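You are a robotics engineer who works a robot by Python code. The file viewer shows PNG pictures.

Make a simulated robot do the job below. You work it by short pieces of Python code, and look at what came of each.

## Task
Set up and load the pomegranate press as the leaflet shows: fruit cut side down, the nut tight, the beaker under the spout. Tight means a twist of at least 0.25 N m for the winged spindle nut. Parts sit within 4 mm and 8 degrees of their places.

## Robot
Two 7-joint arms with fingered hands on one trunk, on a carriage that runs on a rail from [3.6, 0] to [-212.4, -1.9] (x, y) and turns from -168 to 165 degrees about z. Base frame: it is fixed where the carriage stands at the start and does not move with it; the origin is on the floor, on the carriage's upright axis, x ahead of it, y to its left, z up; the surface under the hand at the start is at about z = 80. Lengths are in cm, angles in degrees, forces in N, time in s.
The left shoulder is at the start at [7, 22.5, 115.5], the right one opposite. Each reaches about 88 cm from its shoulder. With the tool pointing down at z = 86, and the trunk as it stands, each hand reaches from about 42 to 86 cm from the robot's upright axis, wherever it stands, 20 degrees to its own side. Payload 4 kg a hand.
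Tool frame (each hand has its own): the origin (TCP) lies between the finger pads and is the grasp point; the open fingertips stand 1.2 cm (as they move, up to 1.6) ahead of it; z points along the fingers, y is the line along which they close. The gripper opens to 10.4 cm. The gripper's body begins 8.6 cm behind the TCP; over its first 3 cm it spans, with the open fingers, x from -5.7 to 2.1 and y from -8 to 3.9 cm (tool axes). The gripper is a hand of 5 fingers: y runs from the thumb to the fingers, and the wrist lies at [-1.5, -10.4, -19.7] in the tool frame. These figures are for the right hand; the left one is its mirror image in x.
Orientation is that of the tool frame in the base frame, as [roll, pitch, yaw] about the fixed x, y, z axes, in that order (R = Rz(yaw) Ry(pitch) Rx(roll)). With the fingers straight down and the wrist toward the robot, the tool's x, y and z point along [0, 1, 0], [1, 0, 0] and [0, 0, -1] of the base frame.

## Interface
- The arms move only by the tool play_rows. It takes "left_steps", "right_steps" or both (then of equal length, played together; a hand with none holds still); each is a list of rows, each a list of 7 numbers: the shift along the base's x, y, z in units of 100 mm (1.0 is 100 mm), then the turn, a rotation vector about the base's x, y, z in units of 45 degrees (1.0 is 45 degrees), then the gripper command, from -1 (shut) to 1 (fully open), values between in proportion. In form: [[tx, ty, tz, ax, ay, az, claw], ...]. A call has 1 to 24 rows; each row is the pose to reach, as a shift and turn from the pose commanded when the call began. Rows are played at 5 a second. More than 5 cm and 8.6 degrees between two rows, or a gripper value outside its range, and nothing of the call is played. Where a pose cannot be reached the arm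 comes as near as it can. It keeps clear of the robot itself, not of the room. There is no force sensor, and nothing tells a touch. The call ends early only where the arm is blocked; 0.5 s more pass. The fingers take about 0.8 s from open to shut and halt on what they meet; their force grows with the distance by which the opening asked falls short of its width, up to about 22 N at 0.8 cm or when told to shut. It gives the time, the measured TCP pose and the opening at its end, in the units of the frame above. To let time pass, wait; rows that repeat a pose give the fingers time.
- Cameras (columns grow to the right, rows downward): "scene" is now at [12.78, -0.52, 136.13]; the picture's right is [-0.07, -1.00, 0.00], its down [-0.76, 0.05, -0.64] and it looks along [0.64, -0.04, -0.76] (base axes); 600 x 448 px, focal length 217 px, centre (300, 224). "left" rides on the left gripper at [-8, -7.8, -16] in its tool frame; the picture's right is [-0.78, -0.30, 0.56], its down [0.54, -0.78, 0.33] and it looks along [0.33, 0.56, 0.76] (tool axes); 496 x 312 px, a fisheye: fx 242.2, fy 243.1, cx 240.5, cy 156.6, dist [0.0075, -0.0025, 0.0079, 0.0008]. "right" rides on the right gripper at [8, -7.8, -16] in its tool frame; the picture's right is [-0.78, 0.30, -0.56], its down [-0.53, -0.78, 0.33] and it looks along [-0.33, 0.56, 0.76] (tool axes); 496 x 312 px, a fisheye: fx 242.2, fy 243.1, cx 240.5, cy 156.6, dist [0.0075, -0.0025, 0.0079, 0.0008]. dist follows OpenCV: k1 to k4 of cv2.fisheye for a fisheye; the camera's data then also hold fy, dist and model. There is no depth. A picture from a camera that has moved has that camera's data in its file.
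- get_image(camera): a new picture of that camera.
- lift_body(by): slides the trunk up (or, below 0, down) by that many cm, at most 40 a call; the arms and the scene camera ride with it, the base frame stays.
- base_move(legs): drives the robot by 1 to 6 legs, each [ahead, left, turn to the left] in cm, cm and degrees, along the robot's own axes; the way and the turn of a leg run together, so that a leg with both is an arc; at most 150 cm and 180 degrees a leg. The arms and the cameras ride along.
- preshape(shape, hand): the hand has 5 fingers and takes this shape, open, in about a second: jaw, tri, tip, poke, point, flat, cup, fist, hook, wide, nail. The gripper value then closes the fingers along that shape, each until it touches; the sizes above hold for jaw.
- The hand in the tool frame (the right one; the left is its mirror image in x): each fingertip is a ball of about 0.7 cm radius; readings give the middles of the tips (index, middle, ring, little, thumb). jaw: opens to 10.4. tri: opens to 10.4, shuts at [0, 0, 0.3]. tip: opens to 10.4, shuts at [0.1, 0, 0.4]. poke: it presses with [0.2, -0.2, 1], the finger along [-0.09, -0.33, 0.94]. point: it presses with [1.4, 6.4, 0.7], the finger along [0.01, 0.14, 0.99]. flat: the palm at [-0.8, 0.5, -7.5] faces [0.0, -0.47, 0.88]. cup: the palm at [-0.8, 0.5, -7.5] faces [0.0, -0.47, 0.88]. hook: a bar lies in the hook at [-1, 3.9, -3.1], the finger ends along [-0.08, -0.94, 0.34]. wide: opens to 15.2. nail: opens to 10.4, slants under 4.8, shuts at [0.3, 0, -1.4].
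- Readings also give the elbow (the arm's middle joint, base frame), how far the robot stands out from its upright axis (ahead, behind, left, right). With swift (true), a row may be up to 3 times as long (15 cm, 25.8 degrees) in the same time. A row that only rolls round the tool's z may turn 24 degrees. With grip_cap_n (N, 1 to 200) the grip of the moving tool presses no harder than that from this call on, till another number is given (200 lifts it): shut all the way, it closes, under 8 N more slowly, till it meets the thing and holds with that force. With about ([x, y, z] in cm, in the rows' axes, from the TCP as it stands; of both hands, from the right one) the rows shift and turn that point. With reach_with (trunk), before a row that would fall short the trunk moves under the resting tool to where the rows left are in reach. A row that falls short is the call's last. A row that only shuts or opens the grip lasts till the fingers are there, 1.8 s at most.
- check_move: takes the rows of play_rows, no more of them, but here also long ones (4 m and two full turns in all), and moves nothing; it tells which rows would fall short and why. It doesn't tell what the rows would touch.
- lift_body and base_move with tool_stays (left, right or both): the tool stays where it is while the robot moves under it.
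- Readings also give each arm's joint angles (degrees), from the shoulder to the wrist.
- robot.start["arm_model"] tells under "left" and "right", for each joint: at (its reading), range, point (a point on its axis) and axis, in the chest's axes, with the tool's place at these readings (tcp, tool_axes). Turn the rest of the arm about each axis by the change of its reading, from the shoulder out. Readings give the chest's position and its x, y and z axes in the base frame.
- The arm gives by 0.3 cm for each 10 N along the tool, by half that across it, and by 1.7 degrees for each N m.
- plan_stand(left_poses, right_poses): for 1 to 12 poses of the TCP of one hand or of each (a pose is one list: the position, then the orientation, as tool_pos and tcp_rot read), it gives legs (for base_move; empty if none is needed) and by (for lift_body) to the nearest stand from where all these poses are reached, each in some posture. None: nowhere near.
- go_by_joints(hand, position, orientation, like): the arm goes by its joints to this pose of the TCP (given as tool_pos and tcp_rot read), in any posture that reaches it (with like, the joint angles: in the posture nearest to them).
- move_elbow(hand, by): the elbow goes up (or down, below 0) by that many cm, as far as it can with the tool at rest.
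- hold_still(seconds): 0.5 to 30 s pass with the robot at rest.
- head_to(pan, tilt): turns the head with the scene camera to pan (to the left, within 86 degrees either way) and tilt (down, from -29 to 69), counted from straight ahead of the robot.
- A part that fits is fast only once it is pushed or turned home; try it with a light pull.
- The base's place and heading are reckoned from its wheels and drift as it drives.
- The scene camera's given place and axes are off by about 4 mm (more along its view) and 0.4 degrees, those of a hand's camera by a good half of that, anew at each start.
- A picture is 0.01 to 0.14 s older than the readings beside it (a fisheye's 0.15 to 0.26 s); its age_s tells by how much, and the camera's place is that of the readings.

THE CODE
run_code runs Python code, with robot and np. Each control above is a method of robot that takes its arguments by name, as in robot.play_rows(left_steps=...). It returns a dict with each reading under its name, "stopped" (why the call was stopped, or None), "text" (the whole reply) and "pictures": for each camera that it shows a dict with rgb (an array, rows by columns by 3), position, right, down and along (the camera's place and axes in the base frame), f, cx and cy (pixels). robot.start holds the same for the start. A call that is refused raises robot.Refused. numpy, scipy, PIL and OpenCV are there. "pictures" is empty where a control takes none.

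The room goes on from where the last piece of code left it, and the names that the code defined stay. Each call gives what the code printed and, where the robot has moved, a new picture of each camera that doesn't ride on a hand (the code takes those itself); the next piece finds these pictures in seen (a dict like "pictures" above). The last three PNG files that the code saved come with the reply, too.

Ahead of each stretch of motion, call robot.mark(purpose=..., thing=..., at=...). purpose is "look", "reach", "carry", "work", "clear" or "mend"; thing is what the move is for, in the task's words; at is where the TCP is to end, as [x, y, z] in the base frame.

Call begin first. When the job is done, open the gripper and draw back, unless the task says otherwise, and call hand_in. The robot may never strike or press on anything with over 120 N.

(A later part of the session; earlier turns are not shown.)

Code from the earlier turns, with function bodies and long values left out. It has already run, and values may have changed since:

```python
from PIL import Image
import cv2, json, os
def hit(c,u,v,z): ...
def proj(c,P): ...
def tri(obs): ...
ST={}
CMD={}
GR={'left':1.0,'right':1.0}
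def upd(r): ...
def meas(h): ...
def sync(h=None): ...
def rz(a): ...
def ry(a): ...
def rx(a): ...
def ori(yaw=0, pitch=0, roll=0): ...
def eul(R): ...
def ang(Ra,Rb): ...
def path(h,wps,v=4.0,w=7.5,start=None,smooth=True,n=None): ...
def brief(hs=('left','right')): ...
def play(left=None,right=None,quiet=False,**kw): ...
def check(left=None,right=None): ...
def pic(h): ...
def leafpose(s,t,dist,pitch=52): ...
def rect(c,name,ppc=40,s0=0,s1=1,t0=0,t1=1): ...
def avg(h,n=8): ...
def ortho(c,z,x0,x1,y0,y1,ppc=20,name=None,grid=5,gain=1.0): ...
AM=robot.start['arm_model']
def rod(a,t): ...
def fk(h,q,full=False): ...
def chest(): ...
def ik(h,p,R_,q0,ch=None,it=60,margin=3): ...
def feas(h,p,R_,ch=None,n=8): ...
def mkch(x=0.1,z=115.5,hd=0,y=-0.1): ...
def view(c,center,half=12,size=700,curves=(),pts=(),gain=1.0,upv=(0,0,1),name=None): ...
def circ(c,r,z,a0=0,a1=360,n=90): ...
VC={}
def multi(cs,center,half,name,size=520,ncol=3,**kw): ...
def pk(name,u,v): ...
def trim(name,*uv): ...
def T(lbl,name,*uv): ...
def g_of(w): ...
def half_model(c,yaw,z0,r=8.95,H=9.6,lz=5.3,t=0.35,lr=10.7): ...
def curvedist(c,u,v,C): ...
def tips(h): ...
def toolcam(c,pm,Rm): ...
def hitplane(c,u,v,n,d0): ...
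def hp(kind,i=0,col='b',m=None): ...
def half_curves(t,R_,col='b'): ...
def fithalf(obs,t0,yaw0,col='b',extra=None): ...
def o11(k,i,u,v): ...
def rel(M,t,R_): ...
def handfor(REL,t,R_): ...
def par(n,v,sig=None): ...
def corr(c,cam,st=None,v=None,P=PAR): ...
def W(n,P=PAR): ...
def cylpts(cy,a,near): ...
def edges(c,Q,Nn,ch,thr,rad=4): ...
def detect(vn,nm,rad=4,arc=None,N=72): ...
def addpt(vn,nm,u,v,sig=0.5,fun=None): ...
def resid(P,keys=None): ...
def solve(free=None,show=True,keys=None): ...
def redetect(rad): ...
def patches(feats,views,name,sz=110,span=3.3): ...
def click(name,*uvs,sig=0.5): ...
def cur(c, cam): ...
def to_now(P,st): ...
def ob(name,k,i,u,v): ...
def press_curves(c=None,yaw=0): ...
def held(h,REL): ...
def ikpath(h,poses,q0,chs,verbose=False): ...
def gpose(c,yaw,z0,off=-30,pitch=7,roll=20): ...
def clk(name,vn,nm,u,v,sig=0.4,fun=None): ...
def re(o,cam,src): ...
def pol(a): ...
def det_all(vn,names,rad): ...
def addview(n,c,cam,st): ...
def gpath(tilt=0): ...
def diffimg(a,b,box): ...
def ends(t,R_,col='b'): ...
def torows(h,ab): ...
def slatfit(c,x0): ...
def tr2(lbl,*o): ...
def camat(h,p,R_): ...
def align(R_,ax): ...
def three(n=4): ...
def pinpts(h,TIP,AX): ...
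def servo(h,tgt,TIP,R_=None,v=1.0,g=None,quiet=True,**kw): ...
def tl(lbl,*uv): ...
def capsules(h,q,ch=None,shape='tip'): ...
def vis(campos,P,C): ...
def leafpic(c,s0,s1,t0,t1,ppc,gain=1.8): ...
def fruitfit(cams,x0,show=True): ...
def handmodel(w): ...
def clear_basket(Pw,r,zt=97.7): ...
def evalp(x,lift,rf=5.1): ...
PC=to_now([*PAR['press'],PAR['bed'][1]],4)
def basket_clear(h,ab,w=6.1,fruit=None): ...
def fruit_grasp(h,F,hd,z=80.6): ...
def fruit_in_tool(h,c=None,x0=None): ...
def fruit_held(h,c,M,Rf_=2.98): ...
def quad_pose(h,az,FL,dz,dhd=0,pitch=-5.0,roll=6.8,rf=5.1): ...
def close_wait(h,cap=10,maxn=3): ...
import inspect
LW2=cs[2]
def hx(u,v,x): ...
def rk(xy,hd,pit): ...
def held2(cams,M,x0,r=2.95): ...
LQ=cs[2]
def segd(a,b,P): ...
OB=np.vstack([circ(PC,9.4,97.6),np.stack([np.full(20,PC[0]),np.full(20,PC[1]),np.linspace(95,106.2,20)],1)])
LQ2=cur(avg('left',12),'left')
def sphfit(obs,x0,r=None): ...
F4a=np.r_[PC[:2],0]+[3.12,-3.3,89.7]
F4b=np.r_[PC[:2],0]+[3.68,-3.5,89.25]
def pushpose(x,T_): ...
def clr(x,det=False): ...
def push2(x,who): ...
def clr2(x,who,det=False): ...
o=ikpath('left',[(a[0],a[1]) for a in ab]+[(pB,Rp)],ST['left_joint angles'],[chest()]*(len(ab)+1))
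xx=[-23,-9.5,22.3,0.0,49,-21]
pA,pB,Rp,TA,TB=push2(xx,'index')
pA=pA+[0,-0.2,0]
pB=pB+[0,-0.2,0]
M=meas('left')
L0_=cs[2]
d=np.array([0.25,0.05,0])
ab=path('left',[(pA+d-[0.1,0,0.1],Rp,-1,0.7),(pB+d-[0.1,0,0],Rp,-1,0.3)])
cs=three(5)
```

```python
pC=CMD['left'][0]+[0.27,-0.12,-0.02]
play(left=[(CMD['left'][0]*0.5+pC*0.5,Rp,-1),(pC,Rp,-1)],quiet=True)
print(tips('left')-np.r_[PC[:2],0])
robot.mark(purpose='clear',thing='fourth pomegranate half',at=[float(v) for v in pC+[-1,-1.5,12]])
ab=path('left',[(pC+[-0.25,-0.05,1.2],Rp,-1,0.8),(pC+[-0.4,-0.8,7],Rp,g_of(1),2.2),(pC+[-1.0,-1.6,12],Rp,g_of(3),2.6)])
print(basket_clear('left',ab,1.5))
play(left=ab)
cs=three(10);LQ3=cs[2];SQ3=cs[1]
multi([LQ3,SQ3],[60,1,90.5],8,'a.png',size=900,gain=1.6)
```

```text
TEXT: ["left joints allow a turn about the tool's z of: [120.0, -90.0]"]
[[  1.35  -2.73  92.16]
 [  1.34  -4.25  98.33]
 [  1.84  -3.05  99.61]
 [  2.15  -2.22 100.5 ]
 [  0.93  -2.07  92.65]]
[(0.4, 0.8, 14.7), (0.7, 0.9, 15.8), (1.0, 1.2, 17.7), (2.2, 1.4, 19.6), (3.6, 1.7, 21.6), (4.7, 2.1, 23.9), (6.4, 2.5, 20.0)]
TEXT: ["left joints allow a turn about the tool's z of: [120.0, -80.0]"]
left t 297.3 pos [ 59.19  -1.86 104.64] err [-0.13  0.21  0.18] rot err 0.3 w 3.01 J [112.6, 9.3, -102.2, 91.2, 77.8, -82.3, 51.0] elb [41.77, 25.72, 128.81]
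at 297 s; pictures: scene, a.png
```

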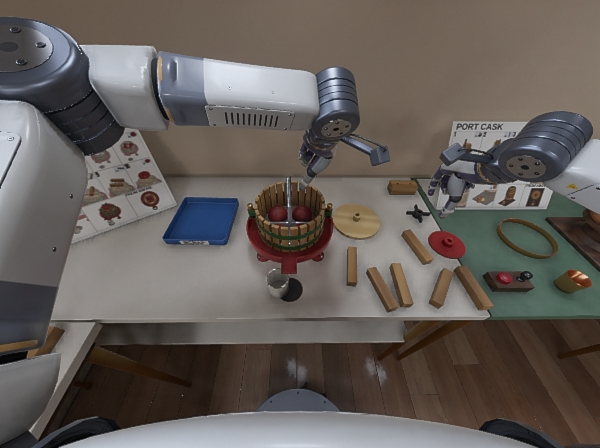

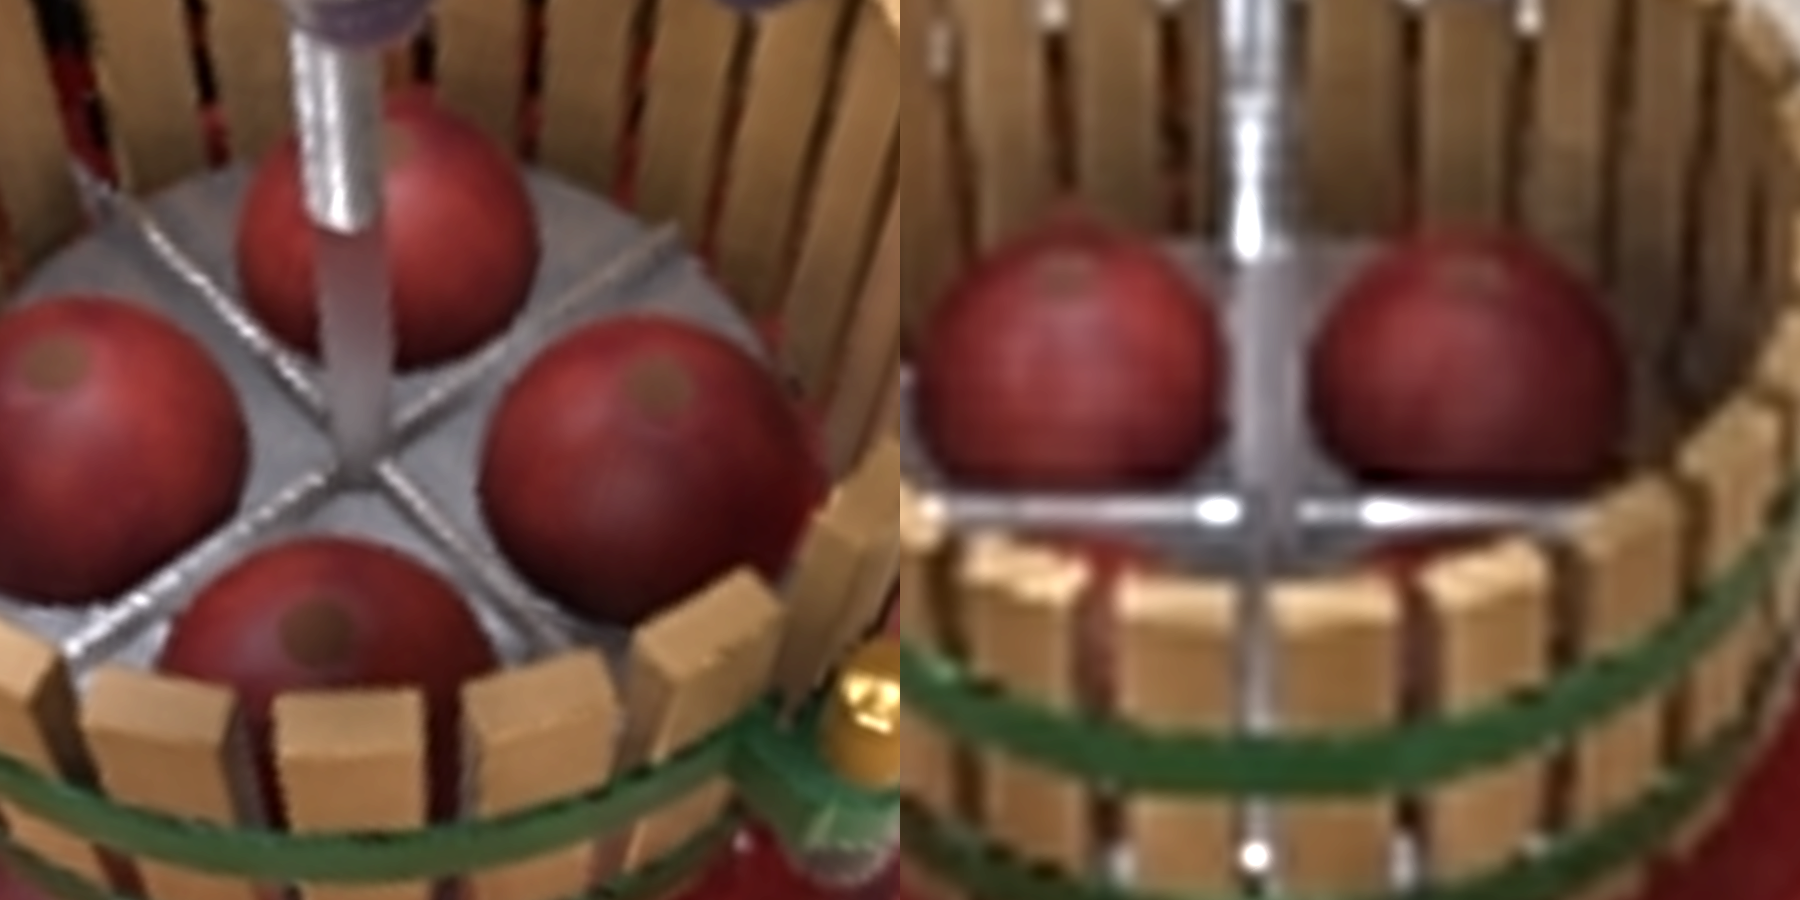

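```python
va=VC['a.png'][0]
def inter(p1,p2,p3,p4):
    A=np.array([np.subtract(p2,p1),np.subtract(p3,p4)]).T;t=np.linalg.solve(A,np.subtract(p3,p1));return np.array(p1)+t[0]*np.subtract(p2,p1)
X=inter((150,232),(540,620),(75,650),(670,232));print(X)
for zr in (89.65,89.8):
    O=hit(va,*X,zr);print('cross',O-np.r_[PC[:2],0])
    for nm,uv in (('FL',(55,362)),('FR',(316,632)),('BR',(660,385)),('BL',(388,143))): print(nm,hit(va,*uv,92.22)-np.r_[O[:2],0])
c4=tr2('crown4',pk('a.png',660,385),pk('a.png',1474,273));c1=tr2('crown1',pk('a.png',388,143),pk('a.png',1068,275))
print(c4-np.r_[PC[:2],0],c1-np.r_[PC[:2],0])
```

```text
[365.22 446.12]
cross [ 0.2   0.17 89.65]
FL [-3.98  3.39 92.22]
FR [-3.72 -3.61 92.22]
BR [ 3.65 -3.64 92.22]
BL [ 3.58  3.66 92.22]
cross [ 0.15  0.09 89.8 ]
FL [-3.93  3.47 92.22]
FR [-3.66 -3.53 92.22]
BR [ 3.71 -3.55 92.22]
BL [ 3.64  3.74 92.22]
crown4 [62.87 -1.15 92.18] 0.2
crown1 [62.8   6.17 92.1 ] 0.5
[ 3.86 -3.47 92.18] [ 3.79  3.85 92.1 ]
at 297 s; pictures: none, as the robot has not moved
```

```python
multi([LQ,LQ2,LQ3],[56.5,4.5,90.5],5.5,'a.png',size=620,gain=1.5,curves=[circ(PC[:2]+[-3.6,3.6],2.95,89.25)],pts=[np.r_[PC[:2]+[-3.6,3.6],92.2],np.r_[PC[:2],89.7],np.r_[PC[:2]+[-5,0],89.7],np.r_[PC[:2]+[0,5],89.7]])
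for c in (LQ,LQ2,LQ3): print(c['position'])
```

```text
[ 43.33  -4.78 118.2 ]
[ 66.01 -13.2  124.4 ]
[ 48.78 -12.4  117.24]
at 297 s; pictures: a.png
```

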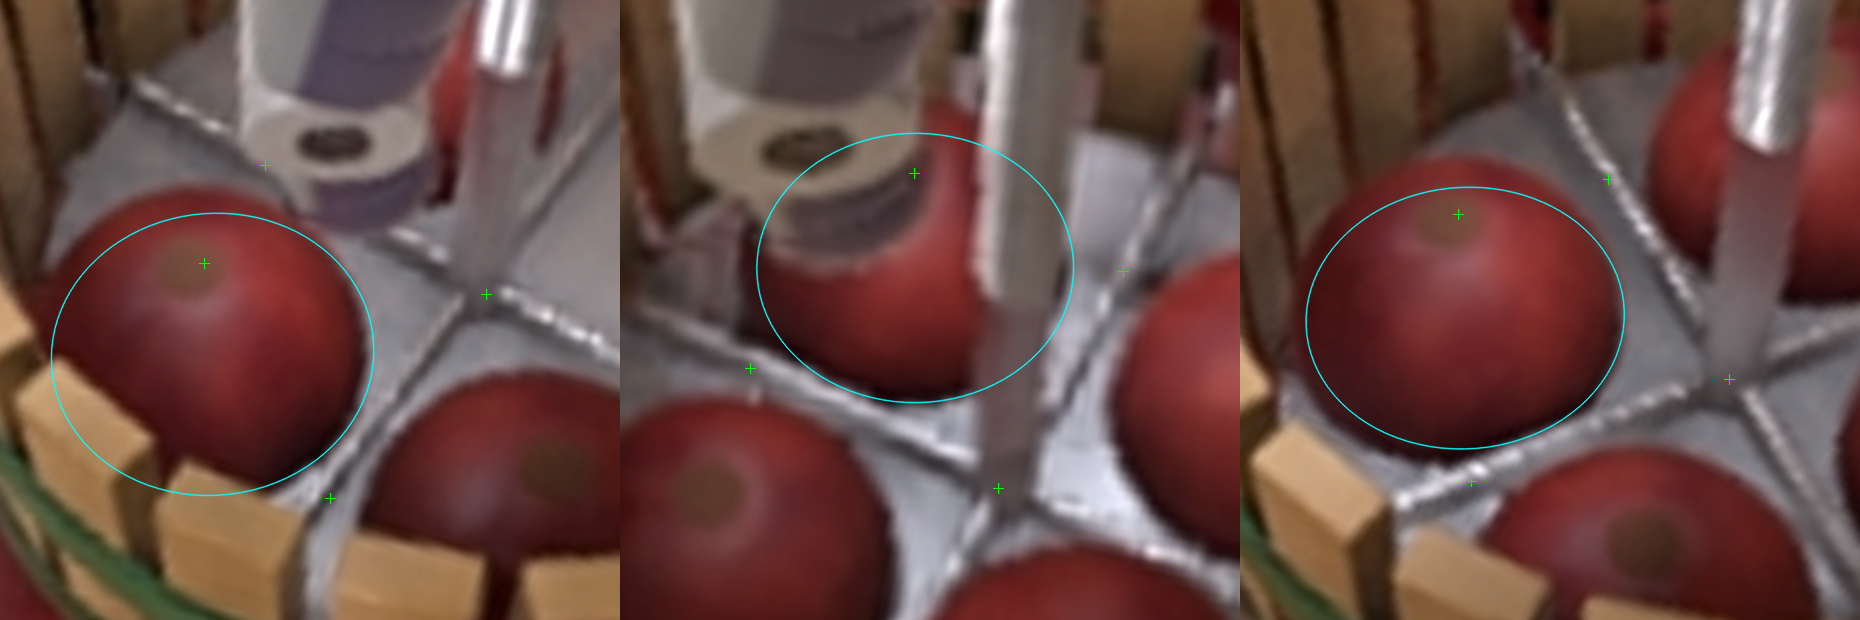

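```python
RW=cur(avg('right',12),'right');SW=cur(avg('scene',12),'scene')
DC=np.array([68.65,-20.4])
multi([RW,SW,LQ3,LW2],np.r_[DC,81.5],10,'a.png',size=700,ncol=2,gain=1.2,curves=[circ(DC,8.15,81.1),circ(DC,1.0,83.4)])
multi([RW,SW,LQ3,LW2],np.r_[DC,82.3],3,'b.png',size=450,ncol=4,gain=1.2)
print(RW['position'],SW['position'])
```

```text
[ 47.78 -24.32 118.11] [ 16.56   0.08 136.72]
at 297 s; pictures: a.png, b.png
```

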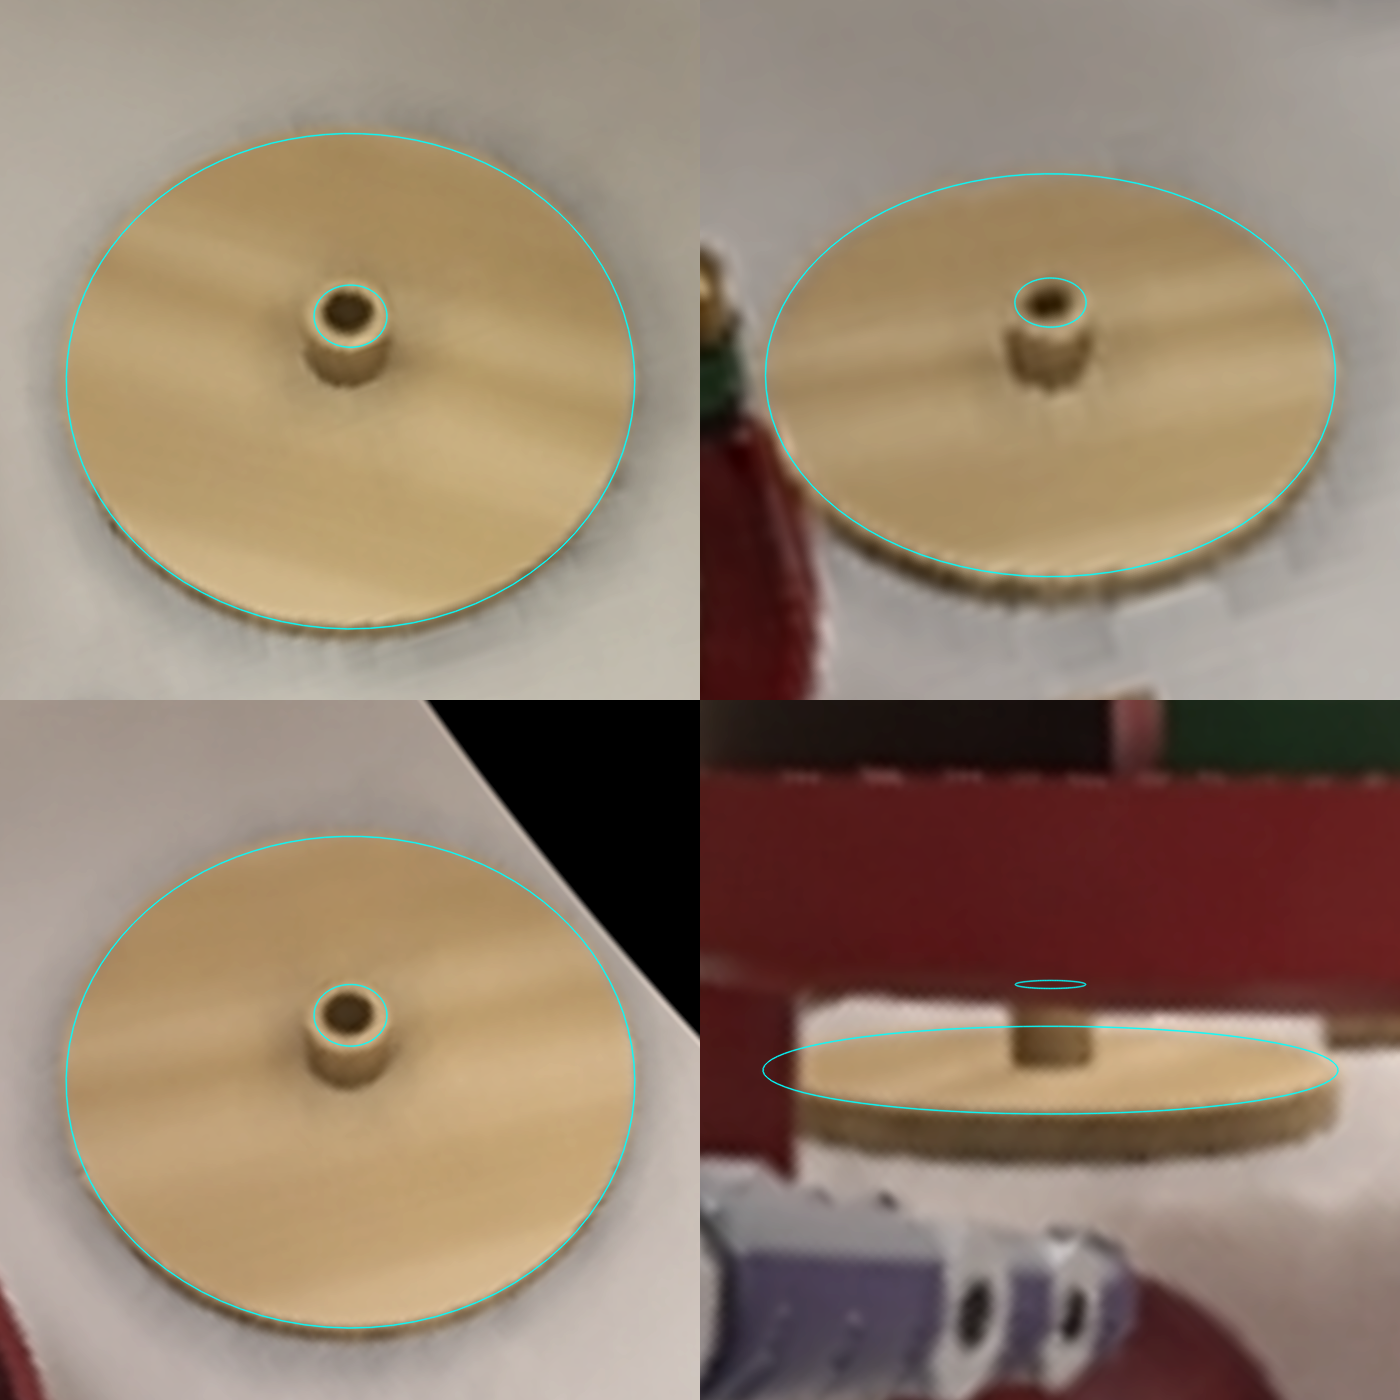

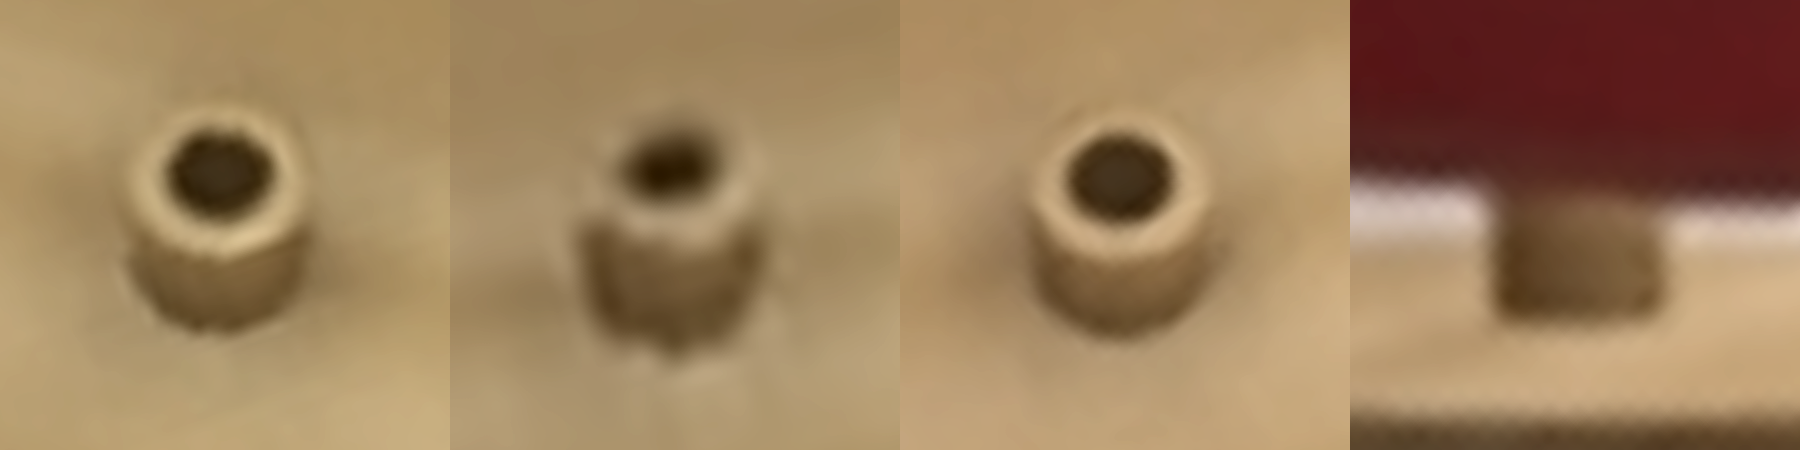

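```python
HUB=tr2('hub top',pk('b.png',219,174),pk('b.png',670,168),pk('b.png',1120,178))
for i,(u,v) in enumerate(((217,333),(672,356),(1120,340))):
    vc=VC['b.png'][i];print('hub base front',[ (z,round(float(np.linalg.norm(hit(vc,u%450,v,z)[:2]-HUB[:2])),2)) for z in (81.1,81.25,81.4)])
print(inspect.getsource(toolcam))
for rol in (22,25,28,31,34):
    R_=ori(10,0,rol);p=np.r_[PC[:2],94.7]-0.35*R_[:,2]
    print(rol,basket_clear('right',[(p+[0,0,k],R_,0) for k in (8,5,2,0)],2.2))
for hd in (-15,0,15,30):
    R_=ori(hd,0,28)
    ps=[(np.r_[HUB[:2],89],R_),(np.r_[HUB[:2],82.6],R_),(np.r_[HUB[:2],100],R_),(np.r_[64,-10,110],R_),(np.r_[PC[:2],110],R_),(np.r_[PC[:2],95],R_)]
    ab=path('right',[(p,R_,0) for p,R_ in ps]);o=ikpath('right',[(a[0],a[1]) for a in ab],ST['right_joint angles'],[chest()]*len(ab))
    print(hd,o[:,:7].min(0).round(),o[:,:7].max(0).round(),o[:,7].max().round(2))
print(AM['right']['range'])
for p,R_ in (((58,25,103),ori(-62,42,0)),((58,26,103),ori(-62,30,0)),((60,26,103),ori(-70,45,0)),((57,27,102),ori(-50,45,0))):
    c=toolcam('left',np.array(p),R_) if len(inspect.signature(toolcam).parameters)==3 else None
    print(p,c and c['position'],c and proj(c,np.array([np.r_[PC[:2],106.15],np.r_[PC[:2],113],np.r_[PC[:2],95],p])).round(),feas('left',np.array(p),R_))
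```

```text
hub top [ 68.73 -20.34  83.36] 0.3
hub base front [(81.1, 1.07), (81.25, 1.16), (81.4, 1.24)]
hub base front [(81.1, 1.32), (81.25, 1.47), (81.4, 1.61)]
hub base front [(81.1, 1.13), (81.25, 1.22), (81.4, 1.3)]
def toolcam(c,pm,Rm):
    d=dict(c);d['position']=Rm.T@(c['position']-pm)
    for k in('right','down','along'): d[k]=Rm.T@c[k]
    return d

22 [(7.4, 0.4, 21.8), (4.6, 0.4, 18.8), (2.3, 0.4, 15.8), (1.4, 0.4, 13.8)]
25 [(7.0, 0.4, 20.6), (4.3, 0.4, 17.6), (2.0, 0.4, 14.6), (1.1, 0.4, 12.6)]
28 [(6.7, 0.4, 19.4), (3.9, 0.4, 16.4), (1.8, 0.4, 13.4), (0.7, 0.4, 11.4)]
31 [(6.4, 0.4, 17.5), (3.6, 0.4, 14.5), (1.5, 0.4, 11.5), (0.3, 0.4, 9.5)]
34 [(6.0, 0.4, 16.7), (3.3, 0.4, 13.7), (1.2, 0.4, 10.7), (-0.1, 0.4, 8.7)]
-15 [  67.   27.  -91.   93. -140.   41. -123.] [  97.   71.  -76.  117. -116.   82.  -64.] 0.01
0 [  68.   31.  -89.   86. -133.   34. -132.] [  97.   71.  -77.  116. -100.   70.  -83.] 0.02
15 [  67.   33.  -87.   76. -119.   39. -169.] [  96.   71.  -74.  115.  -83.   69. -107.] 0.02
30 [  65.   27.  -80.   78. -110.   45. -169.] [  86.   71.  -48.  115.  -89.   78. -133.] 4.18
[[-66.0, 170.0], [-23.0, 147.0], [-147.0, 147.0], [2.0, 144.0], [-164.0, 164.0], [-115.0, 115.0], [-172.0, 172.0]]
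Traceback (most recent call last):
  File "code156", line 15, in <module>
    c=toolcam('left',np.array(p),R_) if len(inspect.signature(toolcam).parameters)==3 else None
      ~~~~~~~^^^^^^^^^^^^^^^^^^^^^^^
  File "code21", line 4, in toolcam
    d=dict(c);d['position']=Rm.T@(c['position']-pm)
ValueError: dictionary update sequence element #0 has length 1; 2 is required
at 297 s; pictures: none, as the robot has not moved
```

```python
TCL=toolcam(LQ3,*meas('left'));TCR=toolcam(RW,*meas('right'))
def camfor(TC,p,R_):
    d=dict(TC);d['position']=np.array(p)+R_@TC['position']
    for k in('right','down','along'): d[k]=R_@TC[k]
    return d
im=LQ3['rgb'].copy()
for i,(p,R_) in enumerate((((58,25,103),ori(-62,42,0)),((58,26,103),ori(-62,30,0)),((60,26,103),ori(-70,45,0)),((57,27,102),ori(-50,45,0)),((58,26,102),ori(-58,55,0)))):
    c=camfor(TCL,p,R_);q=proj(c,np.array([np.r_[PC[:2],106.15],np.r_[PC[:2],113],np.r_[PC[:2],92]]))
    print(i,p,c['position'],q.round().tolist(),feas('left',np.array(p),R_))
    cv2.line(im,tuple(q[1].astype(int)),tuple(q[2].astype(int)),(0,255,0),1);cv2.putText(im,str(i),tuple(q[2].astype(int)),0,0.4,(255,255,0),1)
Image.fromarray(im).resize((992,624),Image.LANCZOS).save('a.png')
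```

```text
0 (58, 25, 103) [ 43.06  35.45 109.78] [[300.0, 82.0], [273.0, 45.0], [348.0, 156.0]] (array([ 66.72,  77.21, -71.88, 101.  , 161.  , -38.88, -81.93]), np.float64(0.010879555771026476))
1 (58, 26, 103) [ 43.88  34.89 113.01] [[285.0, 57.0], [256.0, 19.0], [333.0, 127.0]] (array([ 90.83,  76.3 , -92.95, 100.63, 146.78, -41.75, -65.56]), np.float64(0.006715327783165038))
2 (60, 26, 103) [ 46.54  38.74 108.92] [[300.0, 90.0], [274.0, 55.0], [347.0, 161.0]] (array([ 61.4 ,  69.61, -63.3 ,  87.73, 161.  , -54.06, -85.05]), np.float64(0.017047985933990963))
3 (57, 27, 102) [ 40.    34.37 107.92] [[325.0, 65.0], [297.0, 28.0], [373.0, 142.0]] (array([ 124.78,   82.55, -141.09,  109.97,   16.44,   25.02,   66.63]), np.float64(0.0016671811702684968))
4 (58, 26, 102) [ 41.78  36.32 104.95] [[324.0, 95.0], [298.0, 59.0], [372.0, 171.0]] (array([ 111.7 ,   75.92, -135.59,  100.7 ,   33.96,   43.44,   49.35]), np.float64(0.004943220763838621))
at 297 s; pictures: a.png
```

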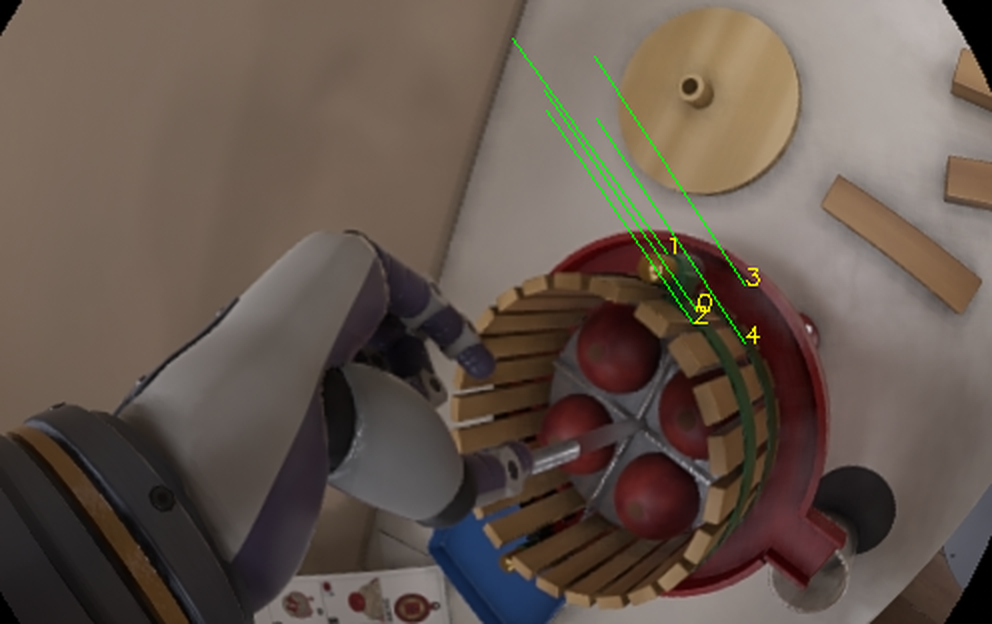

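```python
pV=np.array([62,25.5,102.]);RV=ori(-74,32,0)
c=camfor(TCL,pV,RV);print(c['position'],proj(c,np.array([np.r_[PC[:2],106.15],np.r_[PC[:2],113],np.r_[PC[:2],92]])).round().tolist())
Rd=ori(-3,0,27)
pd=np.r_[HUB[:2],82.35]-0.37*Rd[:,2]
abL=path('left',[(np.array([58.5,-2.2,109.5]),ori(-25,-6,19),None,2.6),(np.array([58.5,6,110.5]),ori(-40,4,12),None,3.6),(np.array([60.5,18,106]),ori(-62,22,4),None,3.8),(pV,RV,None,3.2)])
abR=path('right',[(np.array([59,-30,101]),ori(-5,0,6),None,1.5),(np.array([66,-23,93]),ori(-3,0,22),g_of(5),2.5),(pd+[0,0,5],Rd,g_of(4.4),2.0)])
print(len(abL),len(abR),basket_clear('left',abL,3))
r=check(left=abL,right=abR)
o=ikpath('left',[(a[0],a[1]) for a in abL],ST['left_joint angles'],[chest()]*len(abL));print(o[-1])
o2=ikpath('right',[(a[0],a[1]) for a in abR],ST['right_joint angles'],[chest()]*len(abR));print(o2[-1])
def armgap(qL,qR):
    g=1e9
    for a,b,r1 in capsules('left',qL):
        P=a+np.linspace(0,1,8)[:,None]*(b-a)
        for c_,d_,r2 in capsules('right',qR): g=min(g,segd(c_,d_,P).min()-r1-r2)
    return round(float(g),1)
print([armgap(o[min(i,len(o)-1),:7],o2[min(i,len(o2)-1),:7]) for i in range(max(len(o),len(o2)))])
```

```text
[ 49.95  37.46 111.5 ] [[279.0, 59.0], [250.0, 22.0], [328.0, 130.0]]
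12 12 [(8.3, 2.7, 28.8), (10.7, 4.0, 31.3), (12.2, 3.1, 31.8), (12.4, 3.0, 32.1), (11.6, 3.9, 28.5), (10.1, 5.2, 18.8), (9.2, 7.3, 16.7), (9.0, 9.7, 15.5), (9.1, 12.4, 14.9), (9.5, 15.0, 14.5), (10.7, 17.6, 14.6), (12.4, 20.2, 14.8)]
12 rows: every row is in reach
left fingertips at the last pose, as now bent (base frame): [[62.5, 23.6, 102.9], [62.0, 28.6, 105.8], [63.3, 29.7, 106.4], [64.3, 30.4, 106.9], [61.4, 27.3, 100.6]]
right fingertips at the last pose, as now bent (base frame): [[72.5, -20.5, 87.3], [68.1, -23.4, 91.4], [67.7, -25.1, 91.4], [67.6, -26.4, 91.5], [64.8, -20.1, 87.4]]
[ 74.51  63.57 -72.56  81.44 146.85 -60.43 -74.39   0.02]
[  70.97   51.62  -82.03   89.86 -112.63   39.22 -124.31    0.  ]
[7.0, 8.2, 13.1, 18.6, 23.5, 26.4, 29.1, 31.6, 33.0, 33.0, 33.0, 33.0]
at 297 s; pictures: scene
```

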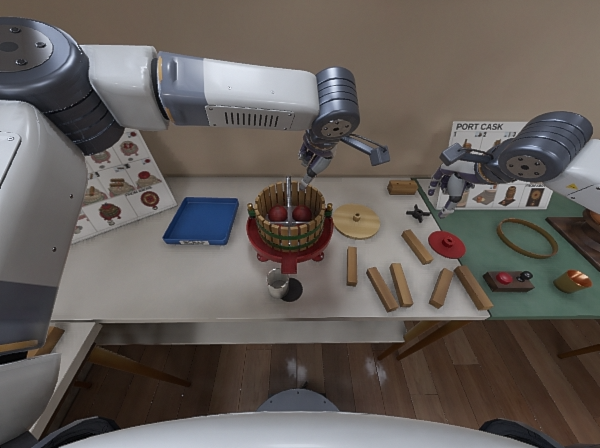

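```python
robot.mark(purpose='reach',thing='wooden pressing disc',at=[float(v) for v in pd])
play(left=abL,right=abR)
cs=three(6);M=meas('right');print(tips('right'))
multi(cs[:2],HUB+[0,0,1],7,'a.png',size=700,pts=[HUB],curves=[circ(HUB,1.18,83.36)])
multi(cs[1:],np.r_[PC[:2],105],5,'b.png',size=700,pts=[np.r_[PC[:2],106.15]],curves=[np.array([np.r_[PC[:2],97],np.r_[PC[:2],103]])])
RD0,SD0,LD0=cs
```

```text
TEXT: ["left joints allow a turn about the tool's z of: [110.0, -50.0]", "right joints allow a turn about the tool's z of: [140.0, -20.0]"]
left t 300.9 pos [ 62.01  25.95 101.97] err [ 0.01  0.45 -0.03] rot err 0.2 w 3.0 J [73.3, 63.4, -71.5, 80.8, 146.7, -60.8, -75.0] elb [26.71, 51.92, 112.39]
right t 300.9 pos [ 68.79 -20.45  87.44] err [ 0.07  0.05 -0.24] rot err 0.4 w 4.49 J [68.7, 51.4, -79.6, 89.8, -114.0, 39.8, -125.0] elb [31.07, -48.31, 108.47]
[[ 71.67 -20.38  87.1 ]
 [ 68.24 -23.37  91.27]
 [ 67.83 -25.15  91.19]
 [ 67.7  -26.48  91.33]
 [ 65.76 -20.18  87.16]]
at 301 s; pictures: scene, a.png, b.png
```

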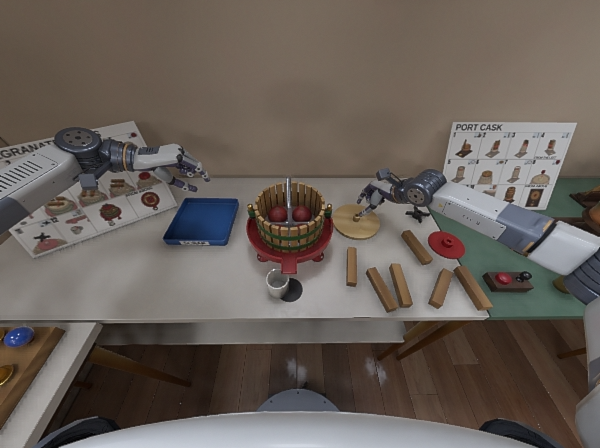

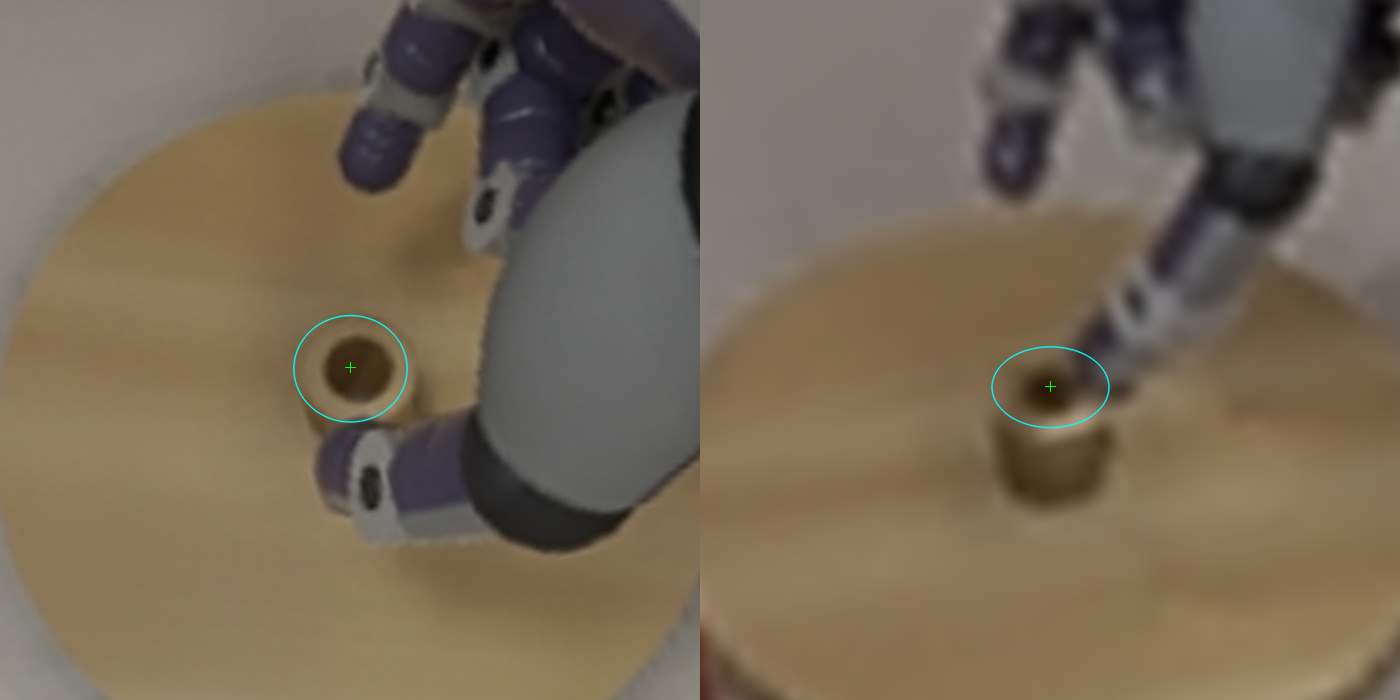

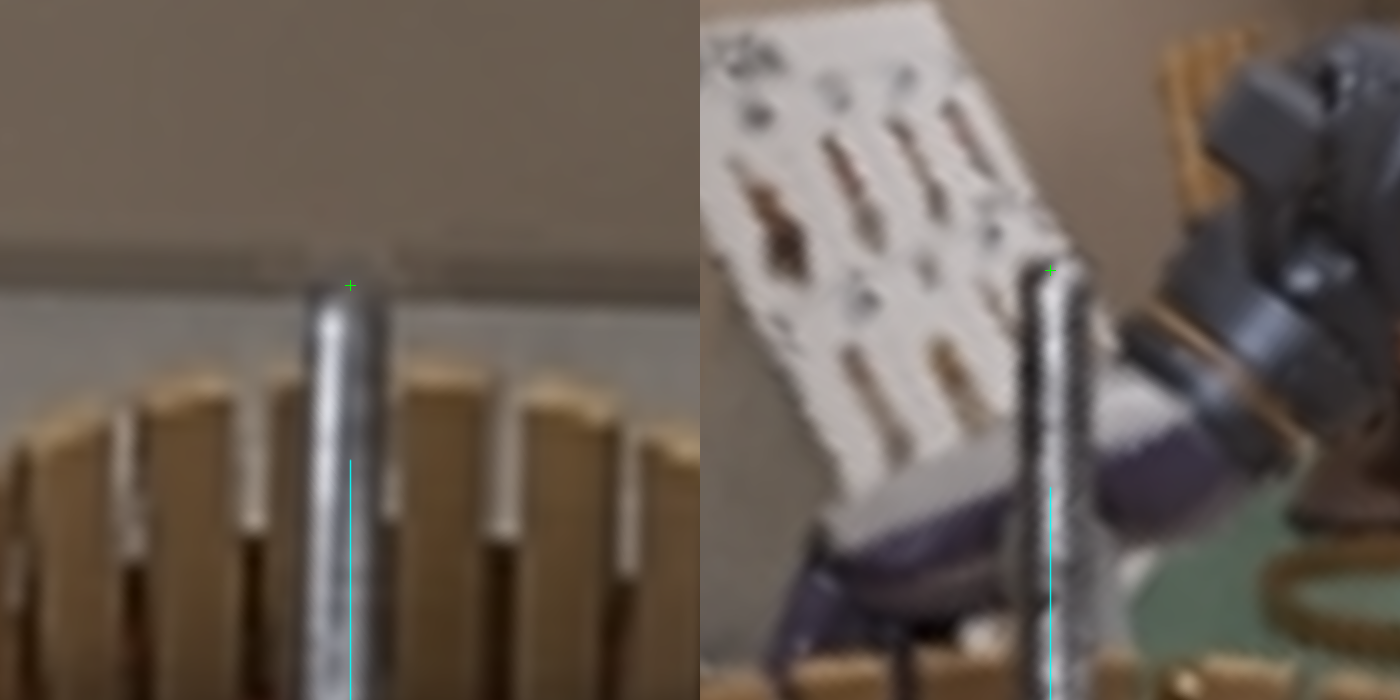

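```python
h1=hit(VC['a.png'][0],358,368,83.36);print(h1)
pd=np.r_[h1[:2]+[0,-0.02],82.35]-0.37*Rd[:,2]
ab=path('right',[(pd+[0,0,1.5],Rd,None,1.8),(pd,Rd,None,0.75)])
play(right=ab);print(tips('right'))
close_wait('right',18)
brief(('right',));print(tips('right'))
cs=three(4);M=meas('right')
multi(cs[:2],HUB,6,'a.png',size=700,pts=[h1],curves=[circ(h1,1.18,83.36)],gain=1.3)
```

```text
[ 68.71 -20.5   83.36]
TEXT: ["right joints allow a turn about the tool's z of: [130.0, -10.0]"]
right t 301.9 pos [ 68.59 -20.49  82.66] err [-0.11  0.2  -0.02] rot err 0.4 w 4.5 J [64.3, 49.6, -80.6, 86.2, -116.6, 34.6, -125.3] elb [31.14, -47.47, 106.46]
[[ 71.47 -20.42  82.32]
 [ 68.04 -23.41  86.49]
 [ 67.63 -25.19  86.41]
 [ 67.5  -26.52  86.55]
 [ 65.56 -20.22  82.38]]
TEXT: ["right joints allow a turn about the tool's z of: [130.0, -10.0]"]
t 304.6 w 1.96
TEXT: ["right joints allow a turn about the tool's z of: [130.0, -10.0]"]
t 305.4 w 1.99
right t 305.4 pos [ 68.59 -20.52  82.64] err [-0.11  0.17 -0.04] rot err 0.7 w 1.99 J [64.2, 49.6, -80.7, 86.2, -116.7, 34.5, -125.2] elb [31.14, -47.47, 106.46]
[[ 70.3  -20.42  82.24]
 [ 68.21 -23.85  87.45]
 [ 67.78 -25.64  87.31]
 [ 67.64 -26.88  87.2 ]
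 [ 67.11 -20.3   82.38]]
at 305 s; pictures: scene, a.png
```

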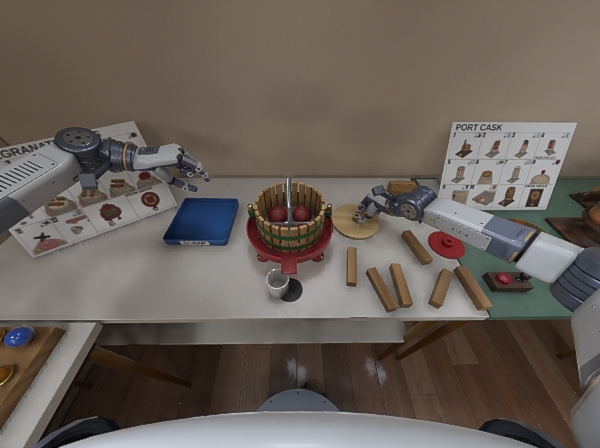

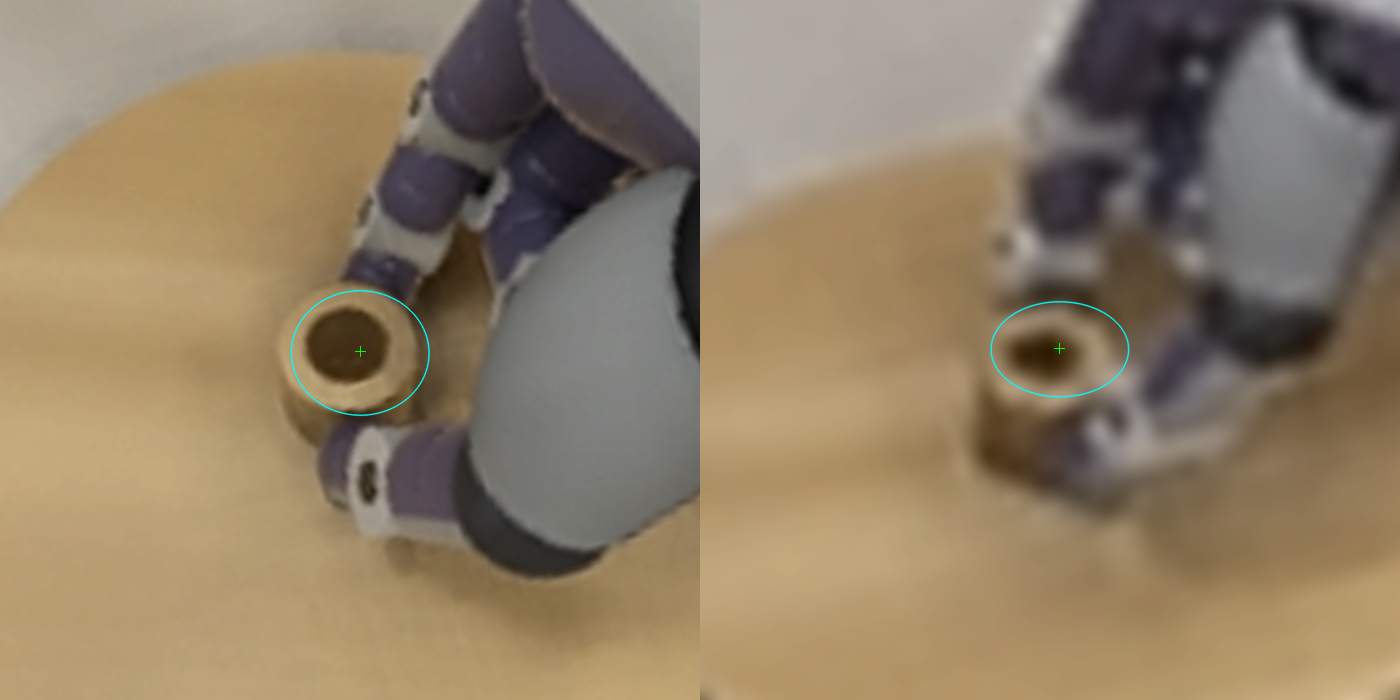

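```python
pS=np.r_[PC[:2],110.6]-0.37*Rd[:,2]
robot.mark(purpose='carry',thing='wooden pressing disc',at=[float(pS[0]),float(pS[1]),95.0])
w1=[(pd+[0,0,1.2],None,-1,0.6),(pd+[0,0,4],None,-1,1.5)]
w2=[(np.r_[68.3,-19.8,97],Rd,-1,3),(np.r_[66,-14,108.5],Rd,-1,3),(np.r_[63,-7,111.5],Rd,-1,2.8),(pS+[0.8,-1.8,0.5],Rd,-1,2.5),(pS,Rd,-1,1.0)]
r=check(right=path('right',w1+w2+[(pS-[0,0,16],Rd,-1)]))
play(right=path('right',w1))
cs=three(4);M=meas('right')
multi(cs[:2],M[0]-[0,0,1],10,'a.png',size=700,curves=[circ(M[0]+[0.15,0.2,0],8.15,M[0][2]-1.45)],gain=1.2)
```

```text
24 rows: every row is in reach
right fingertips at the last pose, as now bent (base frame): [[60.7, 2.3, 94.5], [58.6, -1.1, 99.7], [58.2, -3.0, 99.5], [58.0, -4.2, 99.4], [57.5, 2.5, 94.7]]
TEXT: ["right joints allow a turn about the tool's z of: [140.0, -10.0]"]
right t 306.7 pos [ 68.65 -20.48  86.65] err [-0.05  0.21 -0.03] rot err 0.4 w 0.5 J [69.4, 51.4, -81.4, 89.4, -113.9, 38.5, -124.6] elb [31.71, -47.85, 108.29]
at 307 s; pictures: scene, a.png
```

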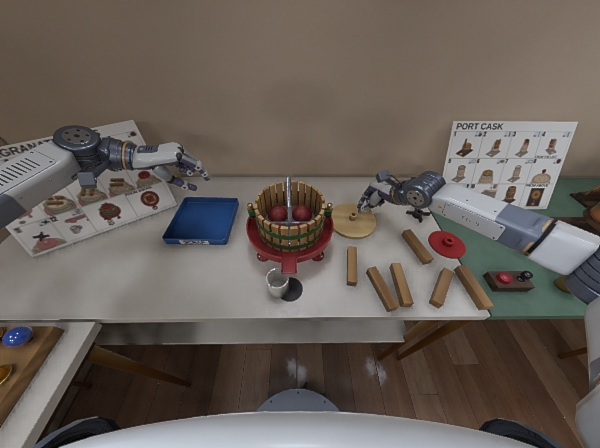

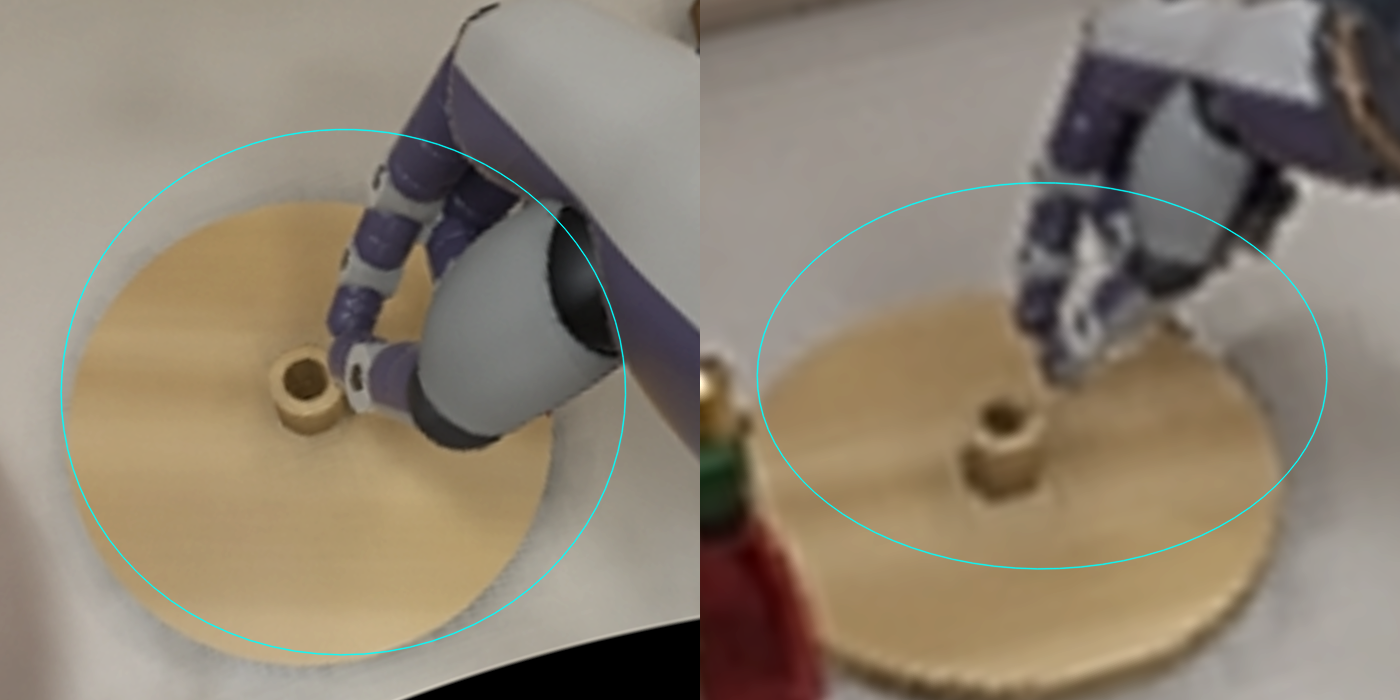

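```python
HUB=tr2('hub',pk('a.png',305,379),pk('a.png',1003,416))
h1=hit(VC['a.png'][0],305,379,83.36);print(h1)
robot.mark(purpose='mend',thing='wooden pressing disc: grip the hub anew',at=[float(h1[0]),float(h1[1]),82.7])
r=robot.preshape(shape='tri',hand='right');upd(r);GR['right']=1
print(ST['right_fingertips'],ST['right_gripper_width']);print(tips('right'))
```

```text
hub [ 68.63 -19.05  83.54] 0.3
[ 68.68 -19.06  83.36]
[[0.73, 5.64, 0.43], [-0.92, 5.06, 0.46], [-2.52, -0.72, -5.49], [-3.55, -0.72, -6.22], [0.0, -5.84, 0.17]] 9.29
[[ 74.35 -19.93  86.58]
 [ 73.7  -21.36  85.81]
 [ 67.7  -25.18  90.38]
 [ 67.64 -26.42  90.57]
 [ 62.84 -20.13  86.43]]
at 308 s; pictures: scene
```

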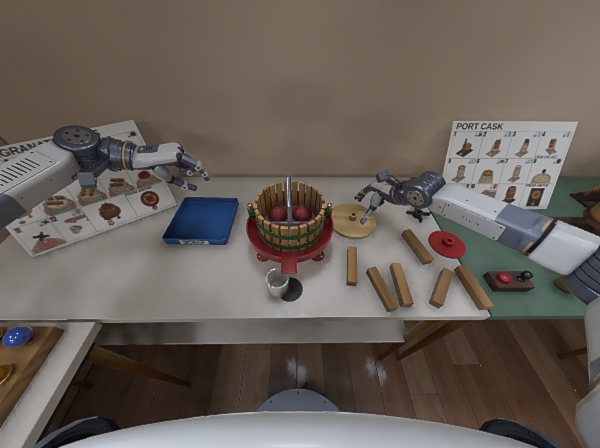

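```python
Rd=ori(-3,0,24)
pd=np.r_[h1[:2]+[0.05,-0.09-0.12],82.88]
ab=path('right',[(pd+[0,0,1.6],Rd,g_of(4.2),0.9),(pd,Rd,None,0.8)])
play(right=ab,grip_cap_n=200);print(tips('right'))
c1=cur(avg('right',3),'right')
multi([c1],h1,6,'a.png',size=700,pts=[h1],curves=[circ(h1,1.18,83.36)],gain=1.3)
```

```text
TEXT: ["right joints allow a turn about the tool's z of: [130.0, -10.0]"]
right t 309.5 pos [ 68.75 -19.22  82.69] err [ 0.02  0.05 -0.19] rot err 0.1 w 3.45 J [66.8, 47.6, -82.8, 87.1, -120.9, 38.0, -120.6] elb [32.37, -46.53, 106.7]
[[ 70.88 -18.55  82.87]
 [ 70.65 -20.18  82.26]
 [ 67.79 -23.86  86.97]
 [ 67.66 -25.13  87.15]
 [ 67.48 -19.09  82.75]]
at 310 s; pictures: scene, a.png
```

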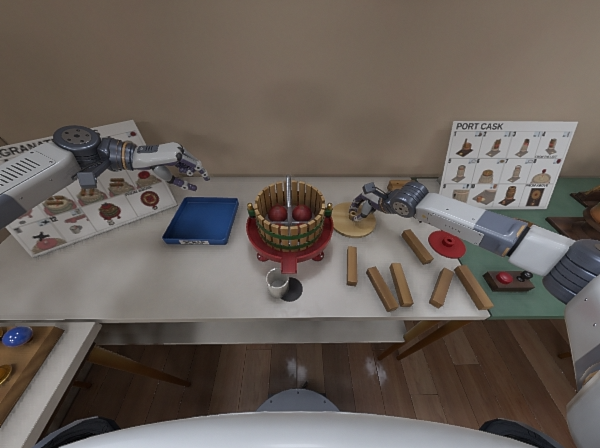

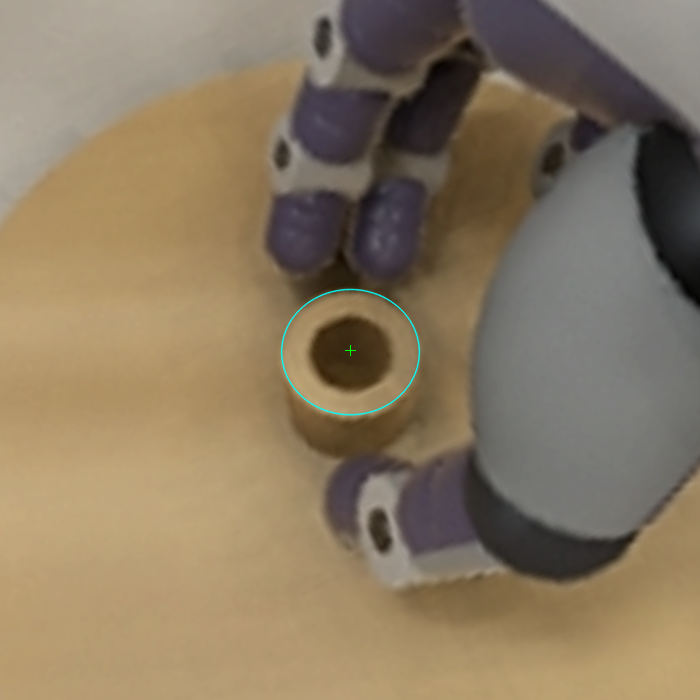

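```python
r=robot.get_image('right');print(r['text'][:1500])
```

```text
Traceback (most recent call last):
  File "code164", line 1, in <module>
    r=robot.get_image('right');print(r['text'][:1500])
TypeError: Robot.__getattr__.<locals>.call() takes 0 positional arguments but 1 was given
at 310 s; pictures: none, as the robot has not moved
```

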